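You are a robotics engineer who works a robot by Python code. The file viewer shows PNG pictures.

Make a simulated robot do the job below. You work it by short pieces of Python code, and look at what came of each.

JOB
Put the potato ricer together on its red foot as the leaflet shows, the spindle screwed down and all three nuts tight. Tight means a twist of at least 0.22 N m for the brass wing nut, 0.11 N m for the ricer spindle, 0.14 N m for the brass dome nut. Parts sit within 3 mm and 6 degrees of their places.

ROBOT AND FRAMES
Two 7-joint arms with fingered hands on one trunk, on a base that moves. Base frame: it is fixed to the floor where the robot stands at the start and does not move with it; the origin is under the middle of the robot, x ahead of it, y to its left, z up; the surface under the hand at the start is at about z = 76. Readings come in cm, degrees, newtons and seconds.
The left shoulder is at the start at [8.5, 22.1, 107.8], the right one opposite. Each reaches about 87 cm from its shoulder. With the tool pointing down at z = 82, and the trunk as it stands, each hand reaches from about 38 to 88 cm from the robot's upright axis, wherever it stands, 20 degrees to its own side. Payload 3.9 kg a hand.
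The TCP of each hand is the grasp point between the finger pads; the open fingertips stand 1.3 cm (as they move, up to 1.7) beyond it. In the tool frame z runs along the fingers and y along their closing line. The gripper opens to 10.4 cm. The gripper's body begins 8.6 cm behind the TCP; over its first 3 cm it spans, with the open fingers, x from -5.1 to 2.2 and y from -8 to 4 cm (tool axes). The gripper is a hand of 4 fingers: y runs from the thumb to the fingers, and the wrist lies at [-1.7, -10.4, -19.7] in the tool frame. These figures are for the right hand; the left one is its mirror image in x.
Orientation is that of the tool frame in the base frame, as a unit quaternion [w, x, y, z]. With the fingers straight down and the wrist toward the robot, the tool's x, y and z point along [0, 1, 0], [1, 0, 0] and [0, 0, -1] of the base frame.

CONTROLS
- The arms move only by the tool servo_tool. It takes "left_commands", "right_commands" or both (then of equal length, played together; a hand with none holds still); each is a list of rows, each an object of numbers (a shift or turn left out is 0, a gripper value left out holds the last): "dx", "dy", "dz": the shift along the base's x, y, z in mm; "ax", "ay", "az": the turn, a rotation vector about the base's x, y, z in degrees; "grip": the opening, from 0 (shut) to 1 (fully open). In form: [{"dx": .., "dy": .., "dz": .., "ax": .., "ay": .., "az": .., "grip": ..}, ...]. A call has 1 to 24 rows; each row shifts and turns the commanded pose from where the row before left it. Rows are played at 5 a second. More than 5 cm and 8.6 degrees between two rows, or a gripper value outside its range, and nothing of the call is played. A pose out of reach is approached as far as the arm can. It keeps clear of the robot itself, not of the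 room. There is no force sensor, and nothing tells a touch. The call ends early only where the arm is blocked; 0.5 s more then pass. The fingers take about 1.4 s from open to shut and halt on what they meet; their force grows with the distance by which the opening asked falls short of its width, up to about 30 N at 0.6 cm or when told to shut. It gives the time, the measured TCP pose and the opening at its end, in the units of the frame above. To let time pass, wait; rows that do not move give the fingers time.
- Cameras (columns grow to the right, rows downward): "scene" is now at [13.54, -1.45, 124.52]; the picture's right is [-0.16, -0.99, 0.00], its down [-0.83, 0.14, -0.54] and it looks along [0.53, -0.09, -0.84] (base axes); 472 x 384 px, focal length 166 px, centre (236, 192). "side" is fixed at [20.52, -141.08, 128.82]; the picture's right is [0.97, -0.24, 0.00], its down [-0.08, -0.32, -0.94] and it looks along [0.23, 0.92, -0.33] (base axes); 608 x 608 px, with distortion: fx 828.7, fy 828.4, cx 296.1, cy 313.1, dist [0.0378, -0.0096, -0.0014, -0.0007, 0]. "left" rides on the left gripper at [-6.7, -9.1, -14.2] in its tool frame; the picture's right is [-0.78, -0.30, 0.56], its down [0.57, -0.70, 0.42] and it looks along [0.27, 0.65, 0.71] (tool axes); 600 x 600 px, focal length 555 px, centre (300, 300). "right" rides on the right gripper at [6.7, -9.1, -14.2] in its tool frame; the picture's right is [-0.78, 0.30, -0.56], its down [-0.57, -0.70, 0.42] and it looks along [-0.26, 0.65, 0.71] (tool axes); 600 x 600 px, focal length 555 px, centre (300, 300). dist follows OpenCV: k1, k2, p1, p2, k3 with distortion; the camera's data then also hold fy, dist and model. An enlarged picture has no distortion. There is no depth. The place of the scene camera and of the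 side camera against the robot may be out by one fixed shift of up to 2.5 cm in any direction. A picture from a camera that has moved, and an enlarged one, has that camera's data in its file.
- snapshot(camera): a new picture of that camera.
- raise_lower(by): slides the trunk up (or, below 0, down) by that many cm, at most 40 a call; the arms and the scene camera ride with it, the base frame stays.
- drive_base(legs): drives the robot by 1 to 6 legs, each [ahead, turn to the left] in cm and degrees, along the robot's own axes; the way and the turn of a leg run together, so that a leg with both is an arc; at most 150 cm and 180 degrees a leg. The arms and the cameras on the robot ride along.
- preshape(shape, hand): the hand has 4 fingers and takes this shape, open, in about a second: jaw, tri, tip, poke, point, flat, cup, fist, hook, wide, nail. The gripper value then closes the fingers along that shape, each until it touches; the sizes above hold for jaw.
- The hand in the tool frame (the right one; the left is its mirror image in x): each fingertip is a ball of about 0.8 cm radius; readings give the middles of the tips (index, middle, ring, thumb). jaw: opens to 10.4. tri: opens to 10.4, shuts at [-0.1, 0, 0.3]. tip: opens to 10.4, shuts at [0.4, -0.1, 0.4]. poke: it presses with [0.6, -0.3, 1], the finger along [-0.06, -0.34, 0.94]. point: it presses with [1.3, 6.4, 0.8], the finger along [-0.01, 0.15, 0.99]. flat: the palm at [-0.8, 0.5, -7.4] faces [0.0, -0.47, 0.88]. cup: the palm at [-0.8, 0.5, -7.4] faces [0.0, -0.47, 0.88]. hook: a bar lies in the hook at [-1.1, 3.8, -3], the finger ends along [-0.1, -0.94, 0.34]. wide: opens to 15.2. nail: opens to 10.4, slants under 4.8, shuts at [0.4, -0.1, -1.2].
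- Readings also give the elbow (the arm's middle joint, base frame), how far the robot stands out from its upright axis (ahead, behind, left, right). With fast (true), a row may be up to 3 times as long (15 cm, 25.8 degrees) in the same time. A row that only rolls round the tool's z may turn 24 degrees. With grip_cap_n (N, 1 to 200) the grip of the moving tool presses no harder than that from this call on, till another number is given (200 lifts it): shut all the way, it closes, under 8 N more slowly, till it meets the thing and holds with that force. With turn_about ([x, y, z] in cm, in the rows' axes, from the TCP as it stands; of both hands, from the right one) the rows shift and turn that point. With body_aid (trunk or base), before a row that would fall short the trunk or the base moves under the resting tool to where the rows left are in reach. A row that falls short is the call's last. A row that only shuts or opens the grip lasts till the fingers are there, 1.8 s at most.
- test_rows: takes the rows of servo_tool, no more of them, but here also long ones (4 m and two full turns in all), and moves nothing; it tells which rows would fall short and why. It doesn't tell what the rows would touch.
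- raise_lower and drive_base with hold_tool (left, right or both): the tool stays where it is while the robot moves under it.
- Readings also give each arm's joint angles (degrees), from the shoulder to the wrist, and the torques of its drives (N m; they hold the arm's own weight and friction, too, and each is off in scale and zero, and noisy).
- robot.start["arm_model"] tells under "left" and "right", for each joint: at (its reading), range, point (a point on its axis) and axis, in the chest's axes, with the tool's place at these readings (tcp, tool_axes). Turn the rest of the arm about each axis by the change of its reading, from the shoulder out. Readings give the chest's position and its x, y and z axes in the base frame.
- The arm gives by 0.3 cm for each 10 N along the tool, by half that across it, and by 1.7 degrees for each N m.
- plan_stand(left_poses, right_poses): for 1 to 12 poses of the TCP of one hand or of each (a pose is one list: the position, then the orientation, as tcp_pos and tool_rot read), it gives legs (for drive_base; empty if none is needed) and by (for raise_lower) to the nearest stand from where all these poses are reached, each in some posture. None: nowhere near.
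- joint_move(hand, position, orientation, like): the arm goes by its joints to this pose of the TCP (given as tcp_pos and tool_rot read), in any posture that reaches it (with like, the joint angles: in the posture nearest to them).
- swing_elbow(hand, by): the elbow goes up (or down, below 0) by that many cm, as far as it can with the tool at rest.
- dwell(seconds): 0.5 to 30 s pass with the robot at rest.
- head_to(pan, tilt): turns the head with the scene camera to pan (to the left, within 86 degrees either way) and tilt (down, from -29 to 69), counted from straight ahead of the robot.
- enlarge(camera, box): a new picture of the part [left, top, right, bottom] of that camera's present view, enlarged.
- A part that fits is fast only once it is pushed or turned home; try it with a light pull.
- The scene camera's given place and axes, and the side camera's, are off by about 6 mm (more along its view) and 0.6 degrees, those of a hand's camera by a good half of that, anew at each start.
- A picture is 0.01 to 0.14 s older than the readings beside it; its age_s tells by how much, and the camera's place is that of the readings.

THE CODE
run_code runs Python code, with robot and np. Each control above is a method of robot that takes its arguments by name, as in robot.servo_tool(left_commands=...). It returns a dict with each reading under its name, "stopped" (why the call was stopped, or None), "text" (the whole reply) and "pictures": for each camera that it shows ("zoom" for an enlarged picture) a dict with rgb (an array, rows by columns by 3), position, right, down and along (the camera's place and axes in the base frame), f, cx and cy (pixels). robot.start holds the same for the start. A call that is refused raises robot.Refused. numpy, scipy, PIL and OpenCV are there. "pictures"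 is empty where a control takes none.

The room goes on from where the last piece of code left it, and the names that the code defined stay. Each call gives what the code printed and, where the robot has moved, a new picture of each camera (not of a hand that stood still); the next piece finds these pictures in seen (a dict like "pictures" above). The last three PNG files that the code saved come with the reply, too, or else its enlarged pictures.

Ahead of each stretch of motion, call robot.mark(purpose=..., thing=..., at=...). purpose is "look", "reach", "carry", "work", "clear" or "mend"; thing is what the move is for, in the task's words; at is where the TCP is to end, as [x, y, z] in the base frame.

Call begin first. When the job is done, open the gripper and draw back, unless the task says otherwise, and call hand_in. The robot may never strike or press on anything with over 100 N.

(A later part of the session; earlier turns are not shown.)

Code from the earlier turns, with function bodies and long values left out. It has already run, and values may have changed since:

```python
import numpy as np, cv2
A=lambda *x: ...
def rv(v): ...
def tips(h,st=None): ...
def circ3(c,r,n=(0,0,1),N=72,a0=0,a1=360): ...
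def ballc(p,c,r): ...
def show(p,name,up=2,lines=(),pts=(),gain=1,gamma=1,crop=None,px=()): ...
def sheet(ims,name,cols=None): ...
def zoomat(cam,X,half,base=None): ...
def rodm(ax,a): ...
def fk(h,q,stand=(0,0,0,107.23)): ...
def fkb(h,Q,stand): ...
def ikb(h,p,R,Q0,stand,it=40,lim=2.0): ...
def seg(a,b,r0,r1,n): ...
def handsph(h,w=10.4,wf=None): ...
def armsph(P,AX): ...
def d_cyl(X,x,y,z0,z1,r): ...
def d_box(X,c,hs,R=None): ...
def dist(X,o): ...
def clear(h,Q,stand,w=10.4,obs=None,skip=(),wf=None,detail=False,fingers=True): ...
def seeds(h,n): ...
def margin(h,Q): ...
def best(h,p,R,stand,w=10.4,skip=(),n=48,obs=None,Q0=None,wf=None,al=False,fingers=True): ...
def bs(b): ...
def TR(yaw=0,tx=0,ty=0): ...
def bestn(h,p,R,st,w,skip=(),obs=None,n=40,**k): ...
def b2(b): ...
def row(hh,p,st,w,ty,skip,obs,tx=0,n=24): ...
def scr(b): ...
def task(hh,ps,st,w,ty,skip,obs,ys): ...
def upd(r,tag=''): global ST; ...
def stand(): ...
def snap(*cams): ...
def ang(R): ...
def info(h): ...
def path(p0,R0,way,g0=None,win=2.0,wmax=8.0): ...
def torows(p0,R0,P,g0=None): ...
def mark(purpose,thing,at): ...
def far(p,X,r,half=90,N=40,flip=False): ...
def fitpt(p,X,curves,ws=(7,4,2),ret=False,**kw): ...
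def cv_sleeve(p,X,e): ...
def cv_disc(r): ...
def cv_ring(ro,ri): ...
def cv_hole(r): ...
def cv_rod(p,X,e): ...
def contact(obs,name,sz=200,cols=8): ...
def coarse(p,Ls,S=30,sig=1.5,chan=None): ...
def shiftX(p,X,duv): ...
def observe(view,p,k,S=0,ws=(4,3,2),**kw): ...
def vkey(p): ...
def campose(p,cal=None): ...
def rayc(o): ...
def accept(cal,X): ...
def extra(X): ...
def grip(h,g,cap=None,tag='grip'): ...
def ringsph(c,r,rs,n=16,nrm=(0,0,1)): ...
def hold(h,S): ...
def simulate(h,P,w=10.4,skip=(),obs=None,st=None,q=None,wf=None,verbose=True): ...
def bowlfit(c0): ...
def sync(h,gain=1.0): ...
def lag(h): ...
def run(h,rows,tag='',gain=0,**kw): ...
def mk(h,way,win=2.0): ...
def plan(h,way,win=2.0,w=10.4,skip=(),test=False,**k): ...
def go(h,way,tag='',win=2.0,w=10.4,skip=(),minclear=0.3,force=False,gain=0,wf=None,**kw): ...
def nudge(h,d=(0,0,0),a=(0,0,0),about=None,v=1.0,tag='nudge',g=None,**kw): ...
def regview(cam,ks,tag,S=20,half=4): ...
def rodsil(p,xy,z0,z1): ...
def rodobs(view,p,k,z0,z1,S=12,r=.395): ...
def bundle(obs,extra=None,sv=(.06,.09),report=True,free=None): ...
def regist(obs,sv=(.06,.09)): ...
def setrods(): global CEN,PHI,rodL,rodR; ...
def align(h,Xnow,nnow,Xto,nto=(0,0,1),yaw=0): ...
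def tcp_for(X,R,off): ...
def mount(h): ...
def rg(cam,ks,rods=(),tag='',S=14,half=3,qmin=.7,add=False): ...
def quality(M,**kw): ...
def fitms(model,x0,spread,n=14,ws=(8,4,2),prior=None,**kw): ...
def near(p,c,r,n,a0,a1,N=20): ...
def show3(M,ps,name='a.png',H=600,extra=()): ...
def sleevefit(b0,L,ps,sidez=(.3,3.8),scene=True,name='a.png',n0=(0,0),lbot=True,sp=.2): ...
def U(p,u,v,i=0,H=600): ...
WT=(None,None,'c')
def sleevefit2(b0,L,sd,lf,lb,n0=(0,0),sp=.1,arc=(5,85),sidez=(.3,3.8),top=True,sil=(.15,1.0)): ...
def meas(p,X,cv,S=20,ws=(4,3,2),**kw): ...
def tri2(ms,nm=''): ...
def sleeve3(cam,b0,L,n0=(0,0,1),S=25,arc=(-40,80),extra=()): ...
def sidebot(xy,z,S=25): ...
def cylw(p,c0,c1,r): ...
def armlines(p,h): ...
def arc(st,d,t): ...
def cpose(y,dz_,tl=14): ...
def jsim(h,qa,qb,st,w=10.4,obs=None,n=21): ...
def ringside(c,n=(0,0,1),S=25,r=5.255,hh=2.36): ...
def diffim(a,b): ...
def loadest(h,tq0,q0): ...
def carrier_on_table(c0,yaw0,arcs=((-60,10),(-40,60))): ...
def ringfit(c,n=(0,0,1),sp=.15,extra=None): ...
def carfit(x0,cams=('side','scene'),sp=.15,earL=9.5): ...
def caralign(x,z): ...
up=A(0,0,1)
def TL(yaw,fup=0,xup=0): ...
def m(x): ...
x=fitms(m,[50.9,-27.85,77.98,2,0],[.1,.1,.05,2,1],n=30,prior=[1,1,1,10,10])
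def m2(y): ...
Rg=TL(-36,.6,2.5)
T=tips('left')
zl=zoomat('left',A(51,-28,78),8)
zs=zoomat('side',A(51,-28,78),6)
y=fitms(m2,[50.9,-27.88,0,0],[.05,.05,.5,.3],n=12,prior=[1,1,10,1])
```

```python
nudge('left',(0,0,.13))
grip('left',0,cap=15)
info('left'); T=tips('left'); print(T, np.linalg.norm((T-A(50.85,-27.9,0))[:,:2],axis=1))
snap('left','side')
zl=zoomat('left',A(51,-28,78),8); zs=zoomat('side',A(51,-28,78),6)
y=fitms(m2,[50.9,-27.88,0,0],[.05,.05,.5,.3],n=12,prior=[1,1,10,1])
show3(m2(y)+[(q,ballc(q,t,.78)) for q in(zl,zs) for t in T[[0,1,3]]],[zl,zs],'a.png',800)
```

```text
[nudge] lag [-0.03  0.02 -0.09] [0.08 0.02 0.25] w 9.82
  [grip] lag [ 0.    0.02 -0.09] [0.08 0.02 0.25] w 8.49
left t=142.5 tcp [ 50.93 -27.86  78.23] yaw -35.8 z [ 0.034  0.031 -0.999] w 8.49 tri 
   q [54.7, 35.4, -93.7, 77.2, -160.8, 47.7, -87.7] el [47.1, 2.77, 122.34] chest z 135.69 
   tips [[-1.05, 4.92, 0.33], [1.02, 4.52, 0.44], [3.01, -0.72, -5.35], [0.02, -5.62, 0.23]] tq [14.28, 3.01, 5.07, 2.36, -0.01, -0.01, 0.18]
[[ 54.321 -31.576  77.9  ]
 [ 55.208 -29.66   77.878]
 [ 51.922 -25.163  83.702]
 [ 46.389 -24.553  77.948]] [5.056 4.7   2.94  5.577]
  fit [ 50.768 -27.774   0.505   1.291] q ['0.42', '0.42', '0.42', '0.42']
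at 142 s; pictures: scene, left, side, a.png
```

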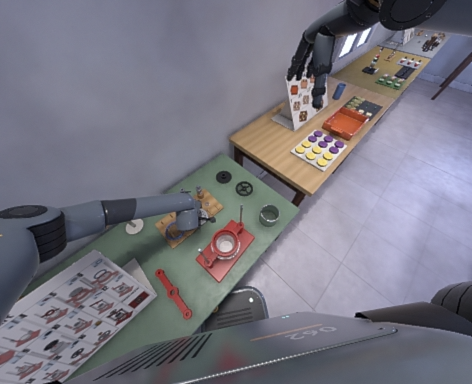

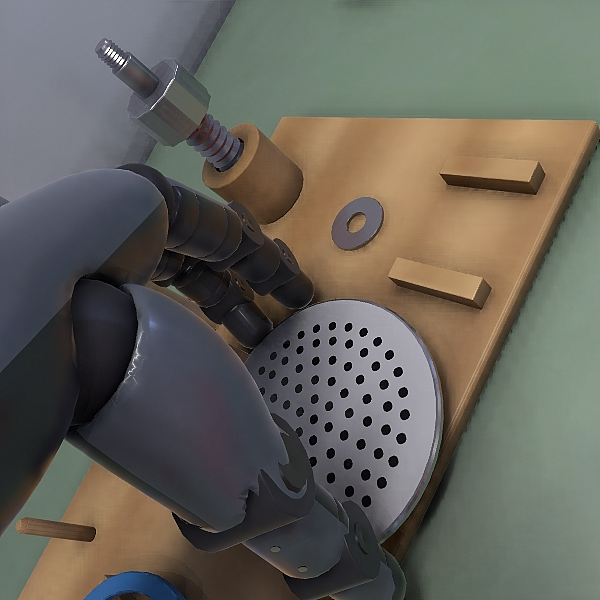

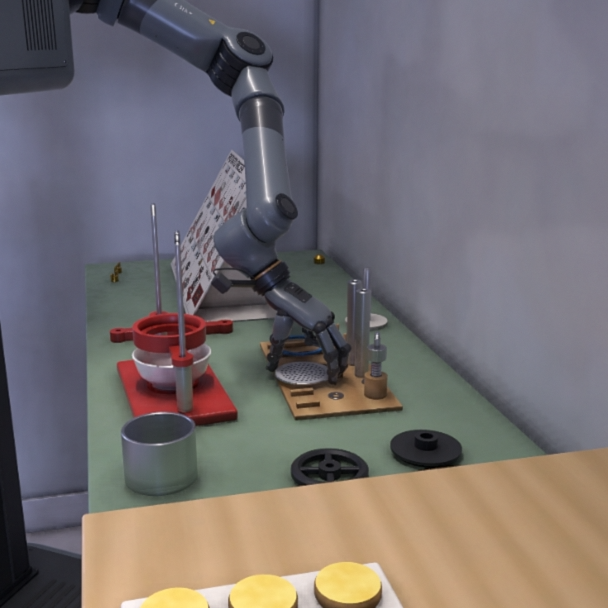

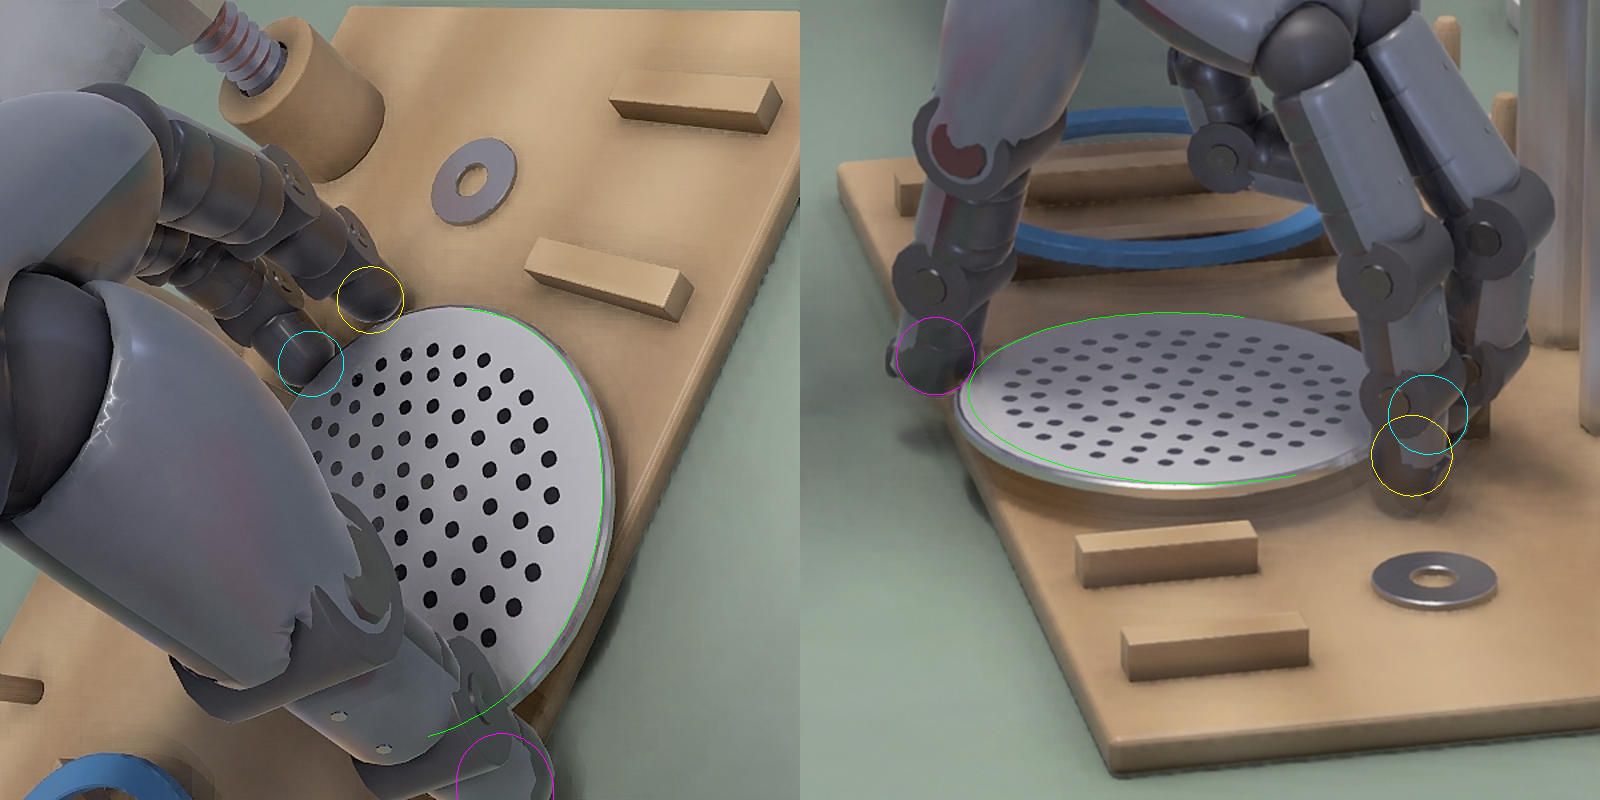

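```python
y=fitms(m2,[50.55,-27.65,0,0],[.05,.05,.5,.3],n=12,prior=[1,1,10,1])
z1=zoomat('left',(T[0]+T[1])/2,2.2); z2=zoomat('side',(T[0]+T[1])/2,2.5)
L=[circ3(A(y[0],y[1],77.95),4.31,up,N=120),circ3(A(y[0],y[1],77.8),4.4,up,N=120)]
sheet([show(z1,None,800/600,gamma=.5),show(z2,None,800/608,gamma=.5)],'a.png')
sheet([show(z1,None,800/600,L+[ballc(z1,t,.75) for t in T[:2]],gamma=.5),show(z2,None,800/608,L+[ballc(z2,t,.75) for t in T[:2]],gamma=.5)],'b.png')
print(np.linalg.norm((T-A(y[0],y[1],0))[:,:2],axis=1))
```

```text
fit [ 50.593 -27.713   0.215   0.182] q ['0.47', '0.47', '0.47', '0.47']
[5.368 5.008 2.876 5.26 ]
at 142 s; pictures: a.png, b.png
```

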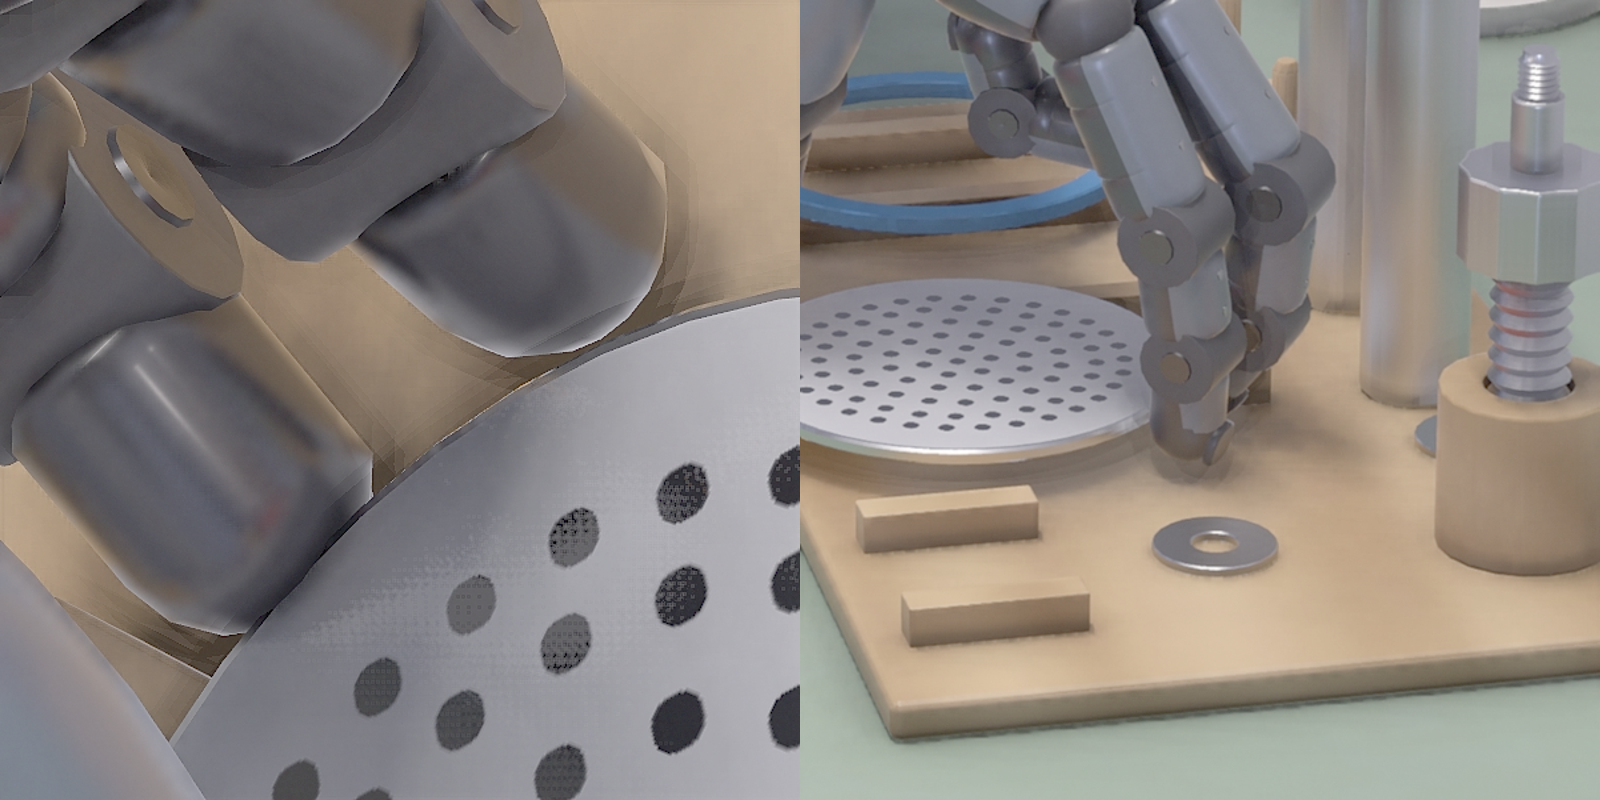

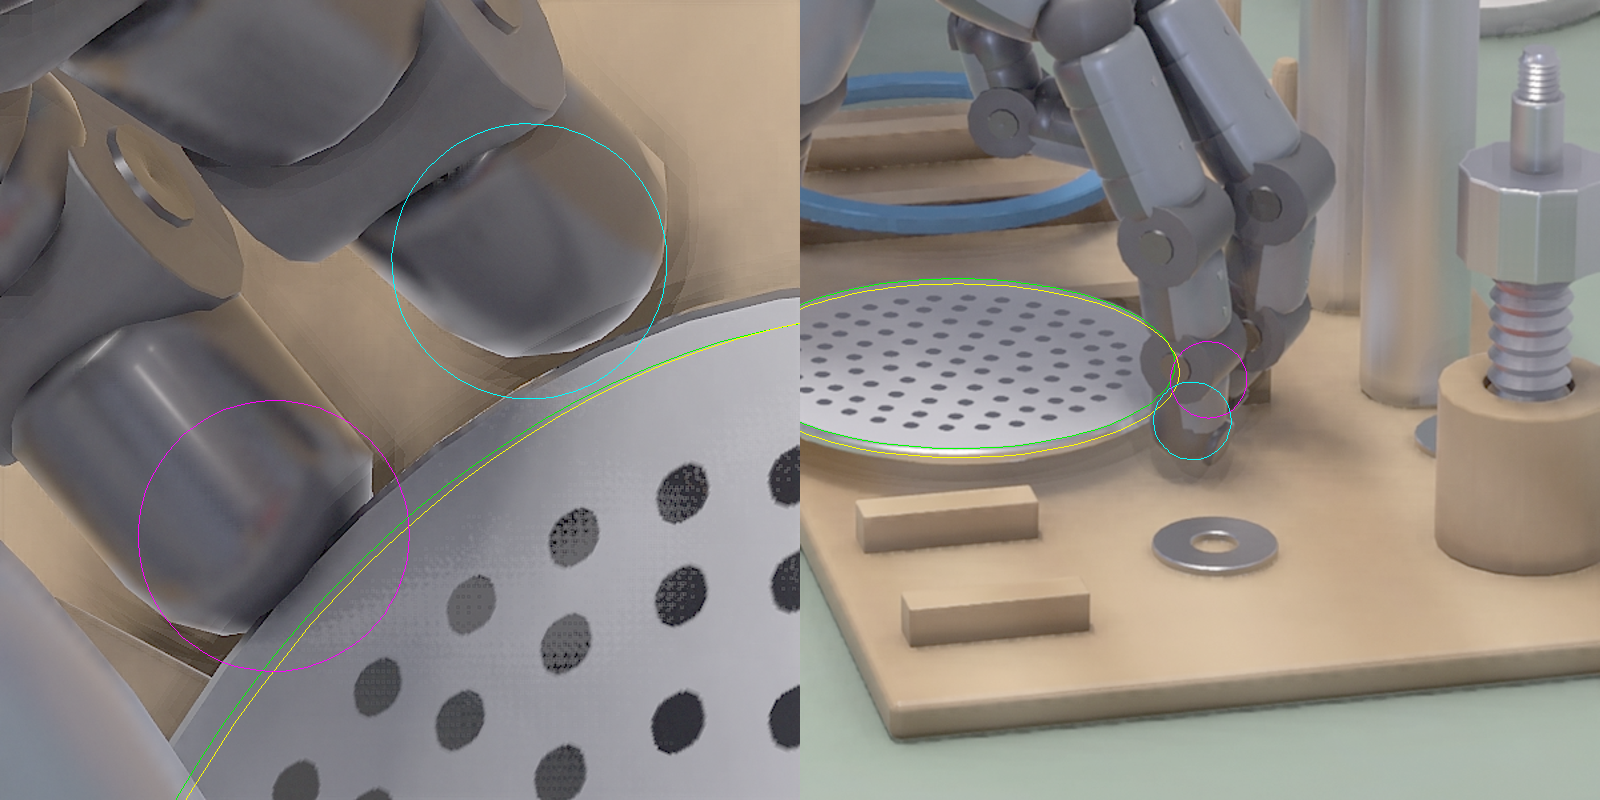

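```python
grip('left',0,cap=20)
info('left'); T=tips('left'); print(T, np.linalg.norm((T-A(y[0],y[1],0))[:,:2],axis=1))
snap('left','side')
z1=zoomat('left',(T[0]+T[1])/2,2.2); z2=zoomat('side',A(50.6,-27.7,78),6)
sheet([show(z1,None,800/600,gamma=.5),show(z2,None,800/608,gamma=.5)],'a.png')
```

```text
[grip] lag [-0.15 -0.07  0.58] [0.08 0.02 0.25] w 7.89
left t=143.2 tcp [ 50.78 -27.95  78.9 ] yaw -35.8 z [ 0.034  0.031 -0.999] w 7.89 tri 
   q [55.1, 35.8, -93.6, 77.8, -160.2, 47.9, -88.0] el [47.49, 2.99, 122.75] chest z 135.72 
   tips [[-1.06, 3.99, 0.4], [1.11, 4.0, 0.37], [2.99, -0.66, -6.02], [0.23, -4.88, 0.39]] tq [11.16, 3.37, 2.65, 0.44, -0.01, -0.15, 0.04]
[[ 53.413 -31.129  78.491]
 [ 54.686 -29.376  78.617]
 [ 51.786 -25.325  85.041]
 [ 46.967 -24.9    78.475]] [4.429 4.417 2.67  4.59 ]
at 143 s; pictures: scene, left, side, a.png
```

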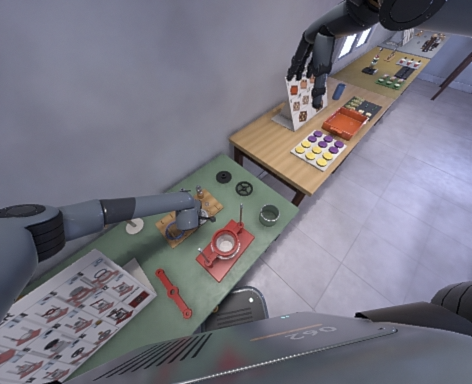

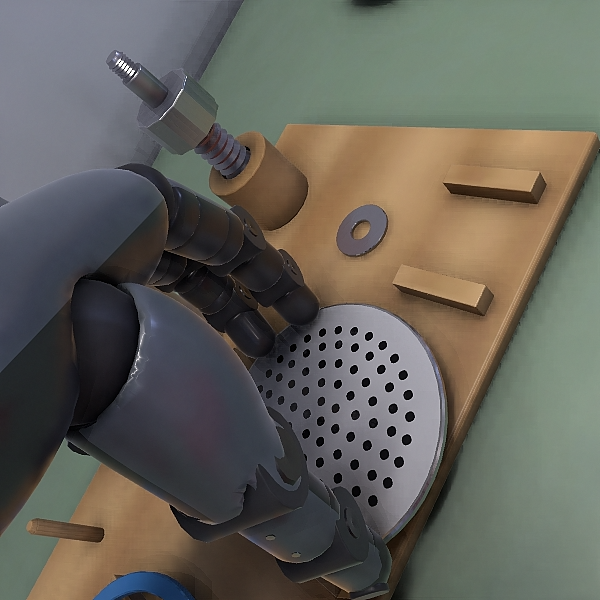

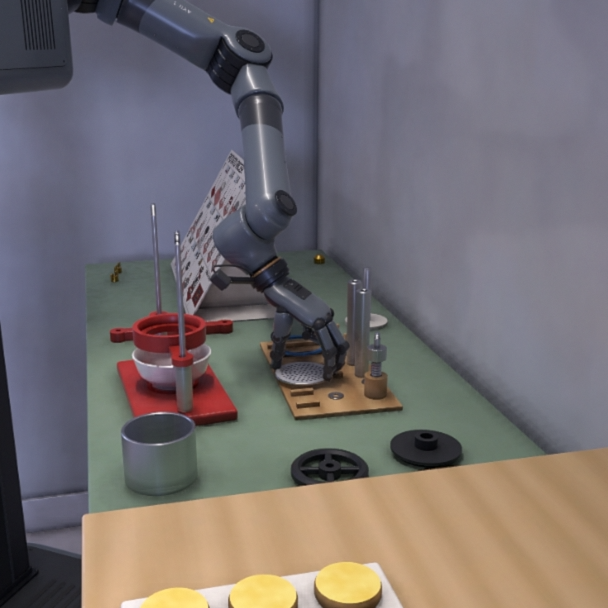

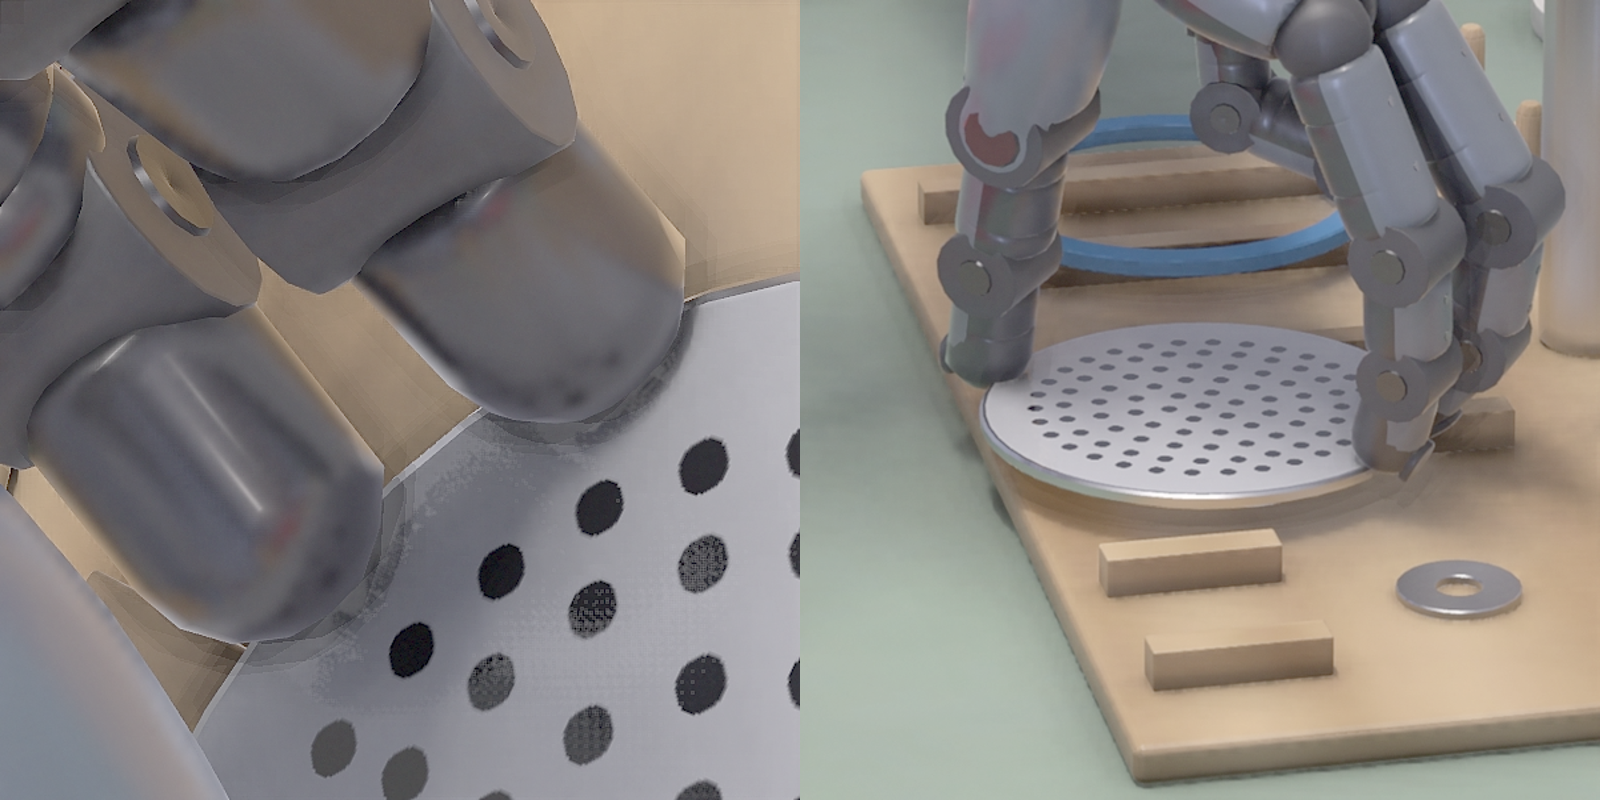

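```python
mark('mend','sieve disc',[50.7,-27.7,78.1])
grip('left',.94,cap=5)
info('left'); T=tips('left'); print(T)
snap('left','side')
zl=zoomat('left',A(51,-28,78),8); zs=zoomat('side',A(51,-28,78),6)
y=fitms(m2,[50.6,-27.7,0,0],[.15,.15,.5,.3],n=20,prior=[1,1,10,1])
show3(m2(y)+[(q,ballc(q,t,.78)) for q in(zl,zs) for t in T[[0,1,3]]],[zl,zs],'a.png',800)
```

```text
[grip] lag [ 0.   -0.14  0.02] [0.08 0.02 0.25] w 9.35
left t=144.5 tcp [ 50.93 -28.02  78.34] yaw -35.8 z [ 0.034  0.031 -0.999] w 9.35 tri 
   q [54.7, 35.4, -93.7, 77.4, -160.8, 47.8, -87.7] el [47.1, 2.8, 122.86] chest z 135.71 
   tips [[-1.2, 5.19, 0.55], [1.14, 5.76, 0.4], [3.03, -0.74, -5.37], [-0.01, -5.72, 0.18]] tq [14.26, 2.99, 4.88, 1.77, -0.06, 0.02, 0.16]
[[ 54.46  -32.009  77.786]
 [ 56.283 -30.449  78.045]
 [ 51.916 -25.295  83.833]
 [ 46.288 -24.68   78.106]]
  fit [ 50.509 -27.835   0.279  -0.744] q ['0.56', '0.56', '0.56', '0.56']
at 144 s; pictures: scene, left, side, a.png
```

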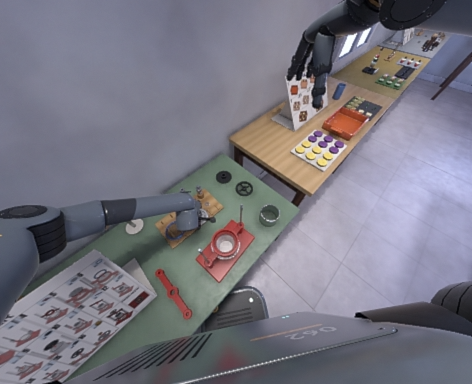

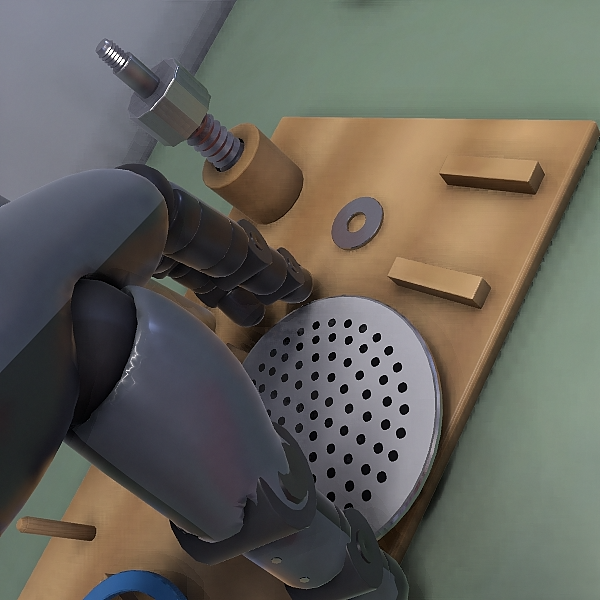

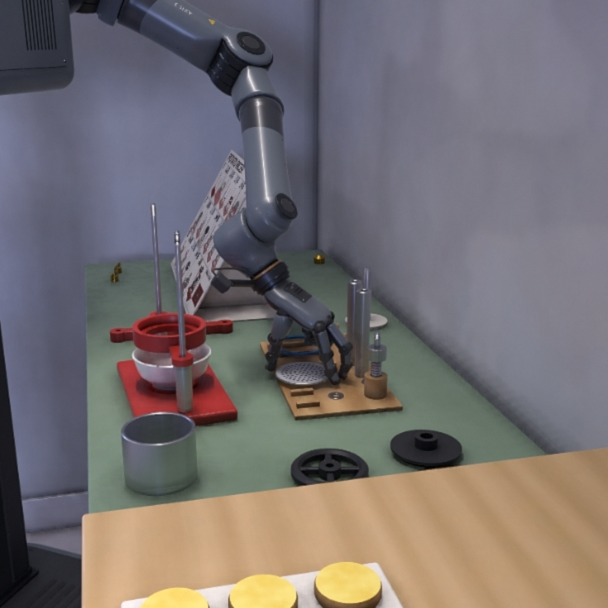

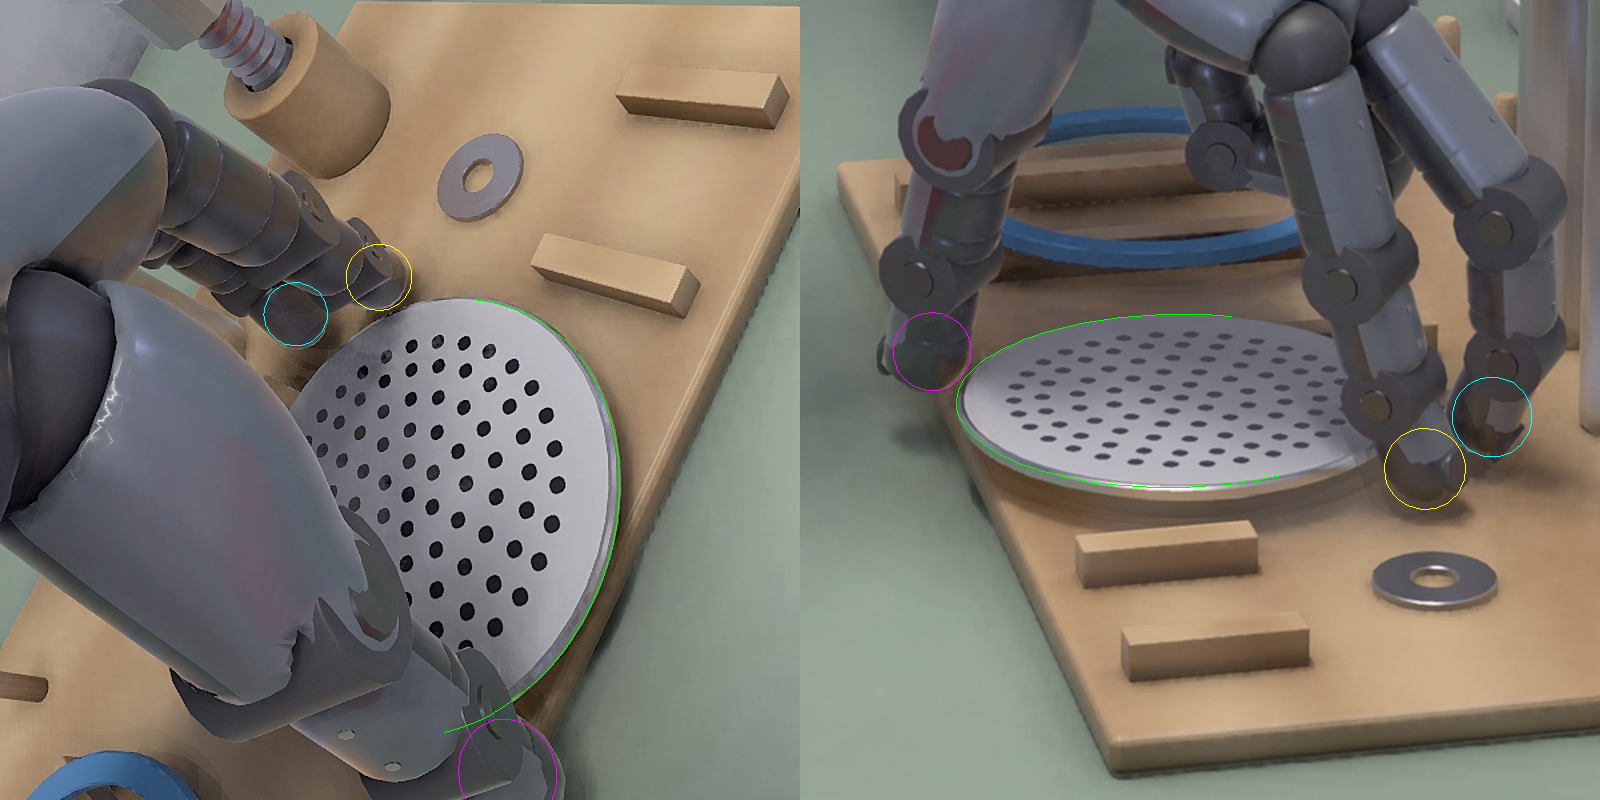

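```python
Rg=TL(-36,1.2,1.5); Cs=A(50.57,-27.8,77.8)
pg=A(Cs[0],Cs[1],78.14)+Rg[:,0]*A(1,1,0)*.35
go('left',[dict(p=pg,R=Rg,v=.3)],w=9.5,wf=WT,win=0,force=True)
print(tips('left'))
grip('left',0,cap=5)
info('left'); T=tips('left'); print(T)
snap('left','side')
zl=zoomat('left',A(51,-28,78),8); zs=zoomat('side',A(51,-28,78),6)
y=fitms(m2,[50.6,-27.7,0,0],[.15,.15,.5,.3],n=20,prior=[1,1,10,1]); print(np.linalg.norm((T-A(y[0],y[1],0))[:,:2],axis=1))
z1=zoomat('left',(T[0]+T[1])/2,2.2)
sheet([show(z1,None,800/600,gamma=.5),show(zs,None,800/608,gamma=.5)],'a.png')
```

```text
sim: rows 2 min clear -0.3 sieve at row 2.0 end clear -0.3 sieve min margin 1 max err 0.00 q end [  54.   36.  -94.   79. -163.   47.  -86.] 
  [] lag [0.01 0.07 0.07] [-0.19 -0.04  0.14] w 9.32
[[ 54.311 -31.459  77.753]
 [ 56.137 -29.897  77.973]
 [ 51.786 -24.591  83.632]
 [ 46.156 -24.107  77.896]]
  [grip] lag [0.02 0.06 0.07] [ 0.02 -0.19  0.14] w 8.63
left t=146.2 tcp [ 50.8  -27.46  78.21] yaw -35.9 z [ 0.036  0.009 -0.999] w 8.63 tri 
   q [53.8, 36.4, -93.6, 78.7, -163.3, 47.3, -85.6] el [47.14, 3.48, 122.52] chest z 135.71 
   tips [[-1.21, 5.55, 0.41], [1.08, 4.95, 0.44], [3.03, -0.74, -5.37], [-0.01, -5.2, 0.37]] tq [14.43, 3.38, 4.79, 1.97, 0.04, -0.03, 0.16]
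[[ 54.603 -31.687  77.896]
 [ 55.458 -29.48   77.917]
 [ 51.782 -24.621  83.645]
 [ 46.594 -24.419  77.718]]
  fit [ 50.676 -27.742  -0.102  -0.23 ] q ['0.66', '0.66', '0.66', '0.66']
[5.567 5.088 3.311 5.263]
at 146 s; pictures: scene, left, side, a.png
```

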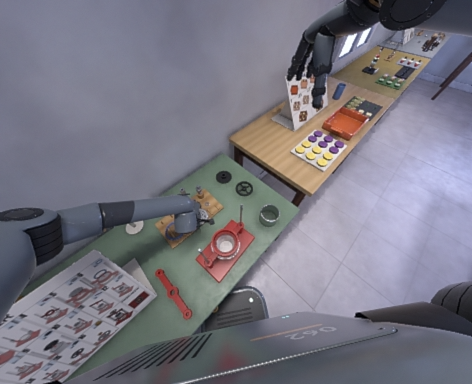

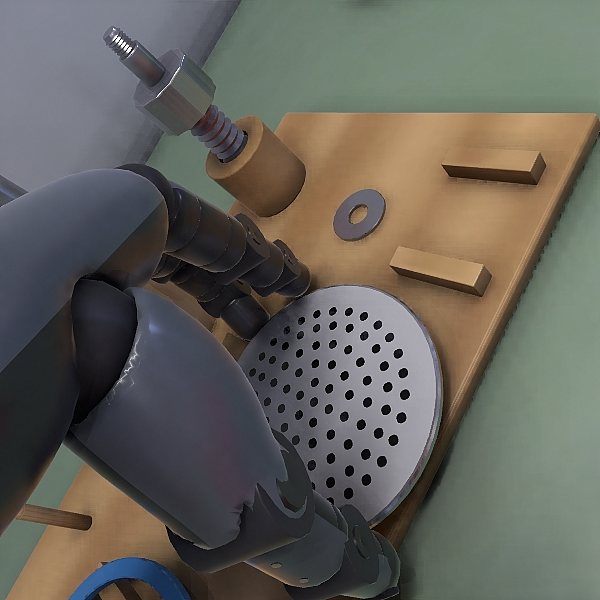

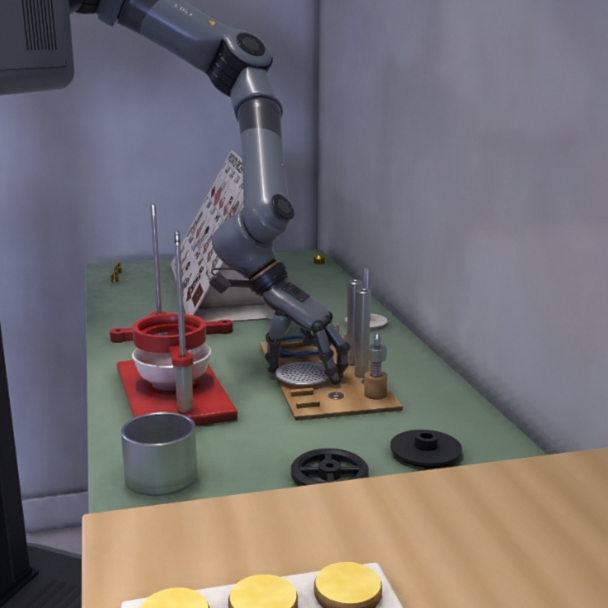

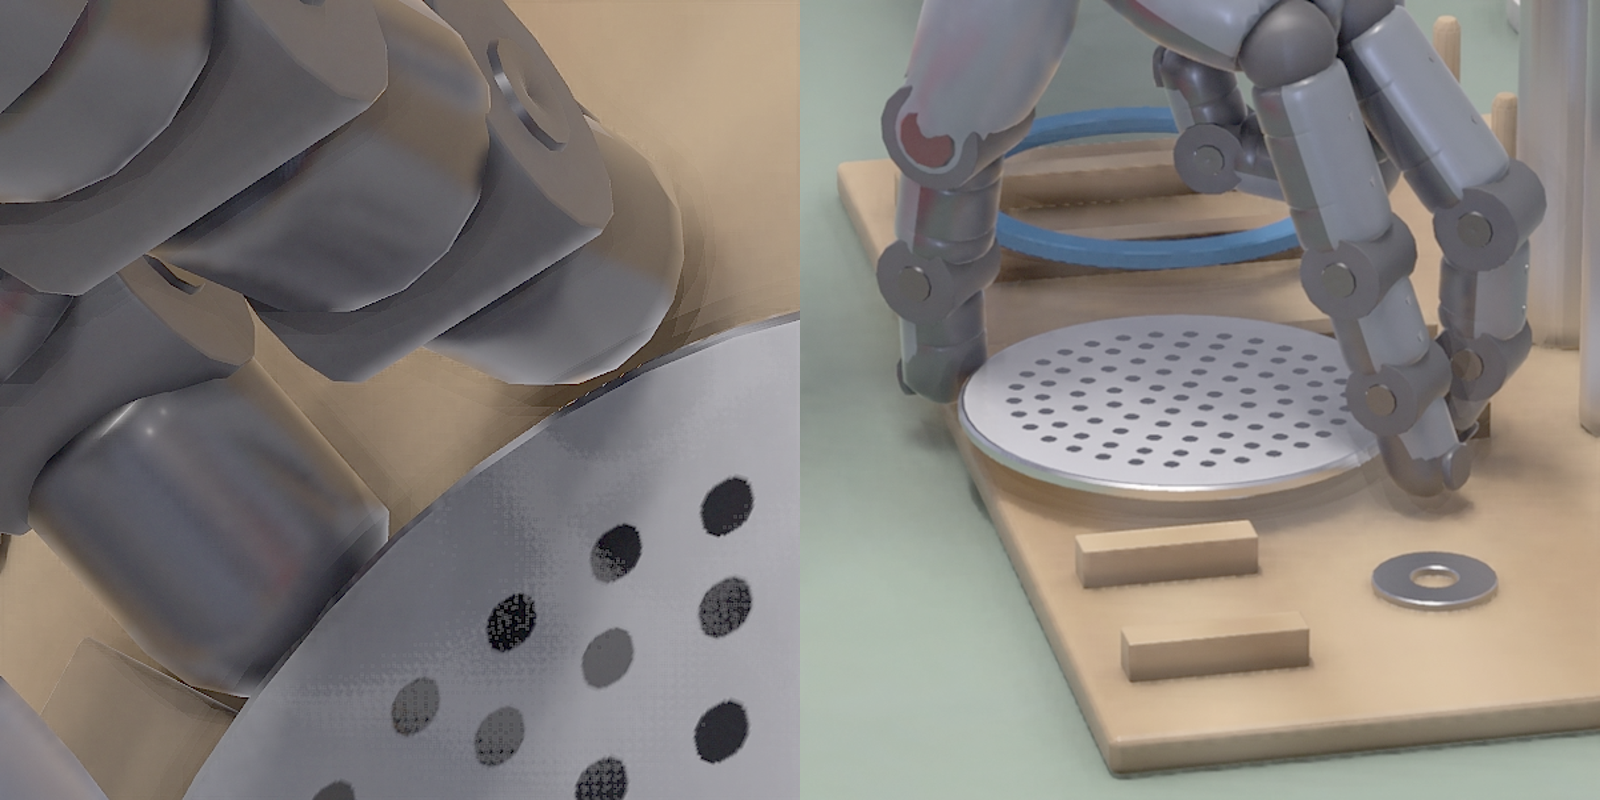

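```python
mark('carry','sieve disc',[30.6,-27,88.5])
nudge('left',(0,0,.4),v=.2)
info('left'); T=tips('left'); print(T)
snap('left','side')
zl=zoomat('left',A(51,-28,78),8); zs=zoomat('side',A(51,-28,78),6)
L=[circ3(A(y[0],y[1],77.955),4.31,up,N=120)]
z1=zoomat('left',(T[0]+T[1])/2,2.2)
sheet([show(z1,None,800/600,gamma=.5),show(zs,None,800/608,L,gamma=.5)],'a.png')
```

```text
[nudge] lag [-0.11 -0.02  0.07] [-0.03 -0.35  0.14] w 8.3
left t=147.1 tcp [ 50.67 -27.54  78.61] yaw -35.9 z [ 0.038  0.008 -0.999] w 8.3 tri 
   q [54.2, 37.0, -93.5, 79.7, -163.1, 47.8, -85.6] el [46.94, 3.69, 122.72] chest z 135.75 
   tips [[-1.1, 5.0, 0.48], [1.08, 4.86, 0.44], [2.95, -0.65, -6.06], [0.04, -4.52, 0.33]] tq [13.66, 4.14, 4.51, 1.57, -0.07, 0.18, 0.18]
[[ 54.095 -31.356  78.229]
 [ 55.256 -29.507  78.329]
 [ 51.637 -24.819  84.735]
 [ 47.044 -24.857  78.163]]
at 147 s; pictures: scene, left, side, a.png
```

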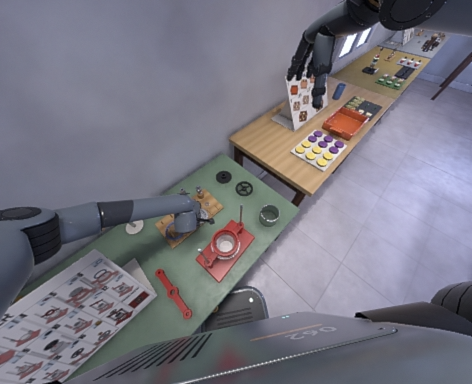

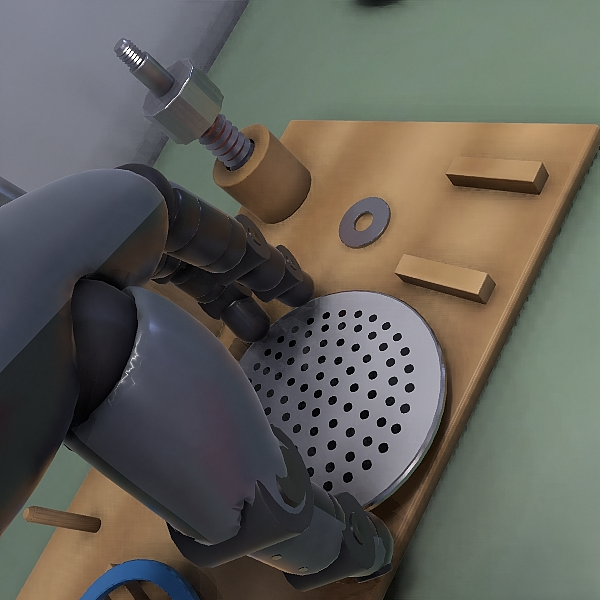

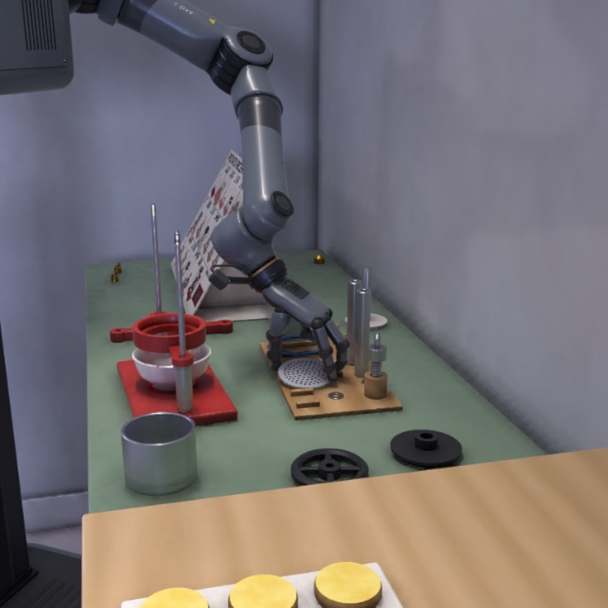

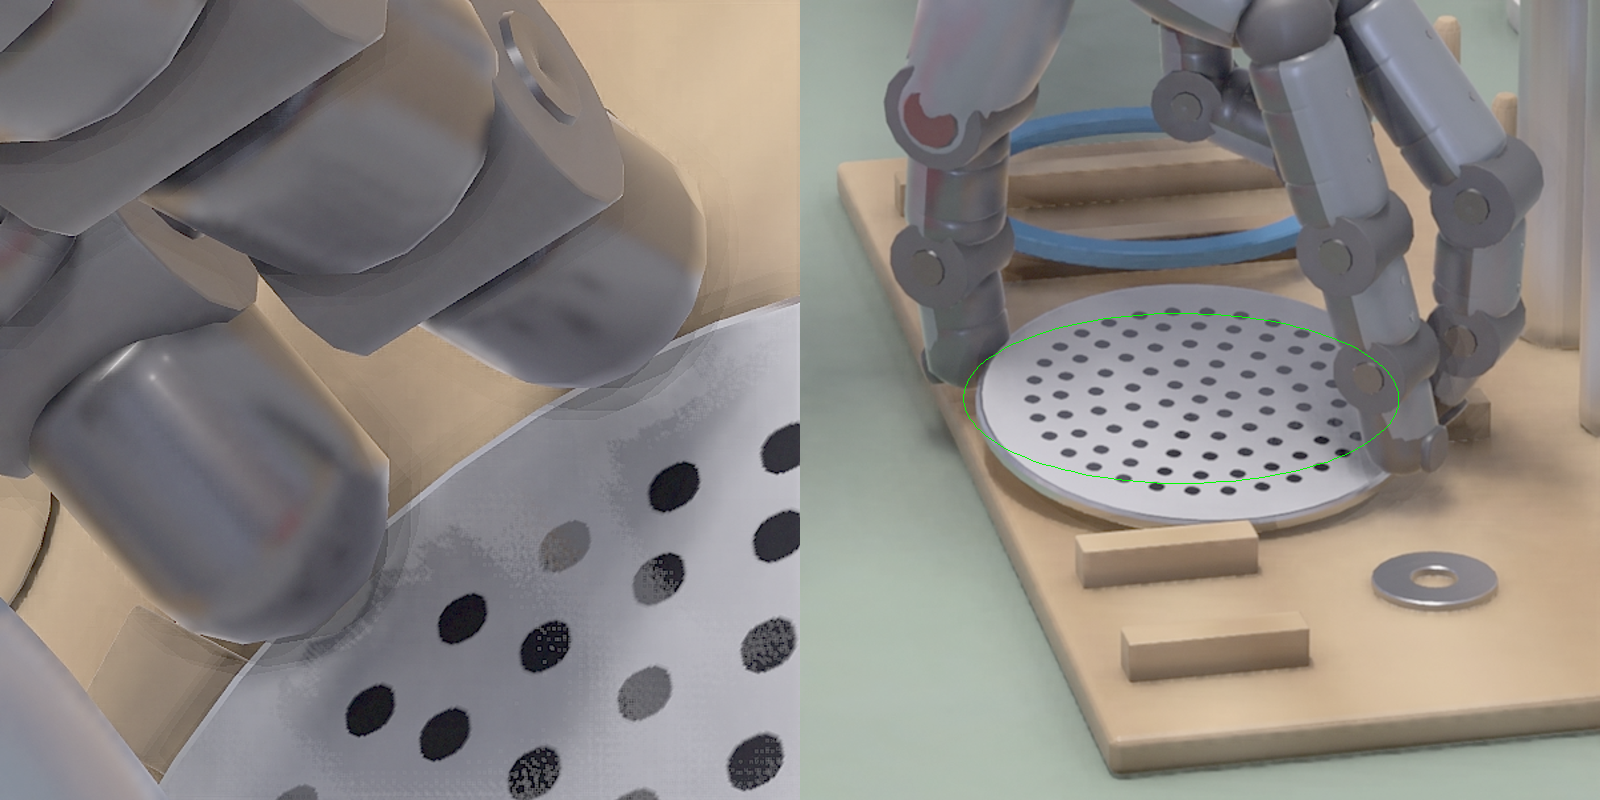

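```python
mark('mend','sieve disc',[50.7,-27.5,78.6])
snap('left','side'); zs0=zoomat('side',A(51,-28,78),6)
grip('left',1.0)
info('left'); T=tips('left'); print(T)
snap('left','side')
zl=zoomat('left',A(51,-28,78),8); zs=zoomat('side',A(51,-28,78),6)
sheet([show(zs0,None,800/600,gamma=.5),show(zs,None,800/608,L,gamma=.5)],'a.png')
```

```text
[grip] lag [ 0.01  0.05 -0.04] [-0.04 -0.09  0.24] w 9.46
left t=148.0 tcp [ 50.79 -27.47  78.5 ] yaw -35.8 z [ 0.034  0.008 -0.999] w 9.46 tri 
   q [54.2, 36.9, -93.6, 79.5, -162.9, 47.7, -85.7] el [47.7, 3.41, 122.4] chest z 135.75 
   tips [[-1.24, 5.91, 0.19], [1.06, 6.03, 0.38], [3.04, -0.78, -5.48], [0.02, -5.98, 0.1]] tq [14.67, 2.92, 5.21, 1.67, 0.03, -0.04, 0.11]
[[ 54.867 -31.928  78.411]
 [ 56.314 -30.13   78.285]
 [ 51.746 -24.593  84.04 ]
 [ 45.954 -23.959  78.265]]
at 148 s; pictures: scene, left, side, a.png
```

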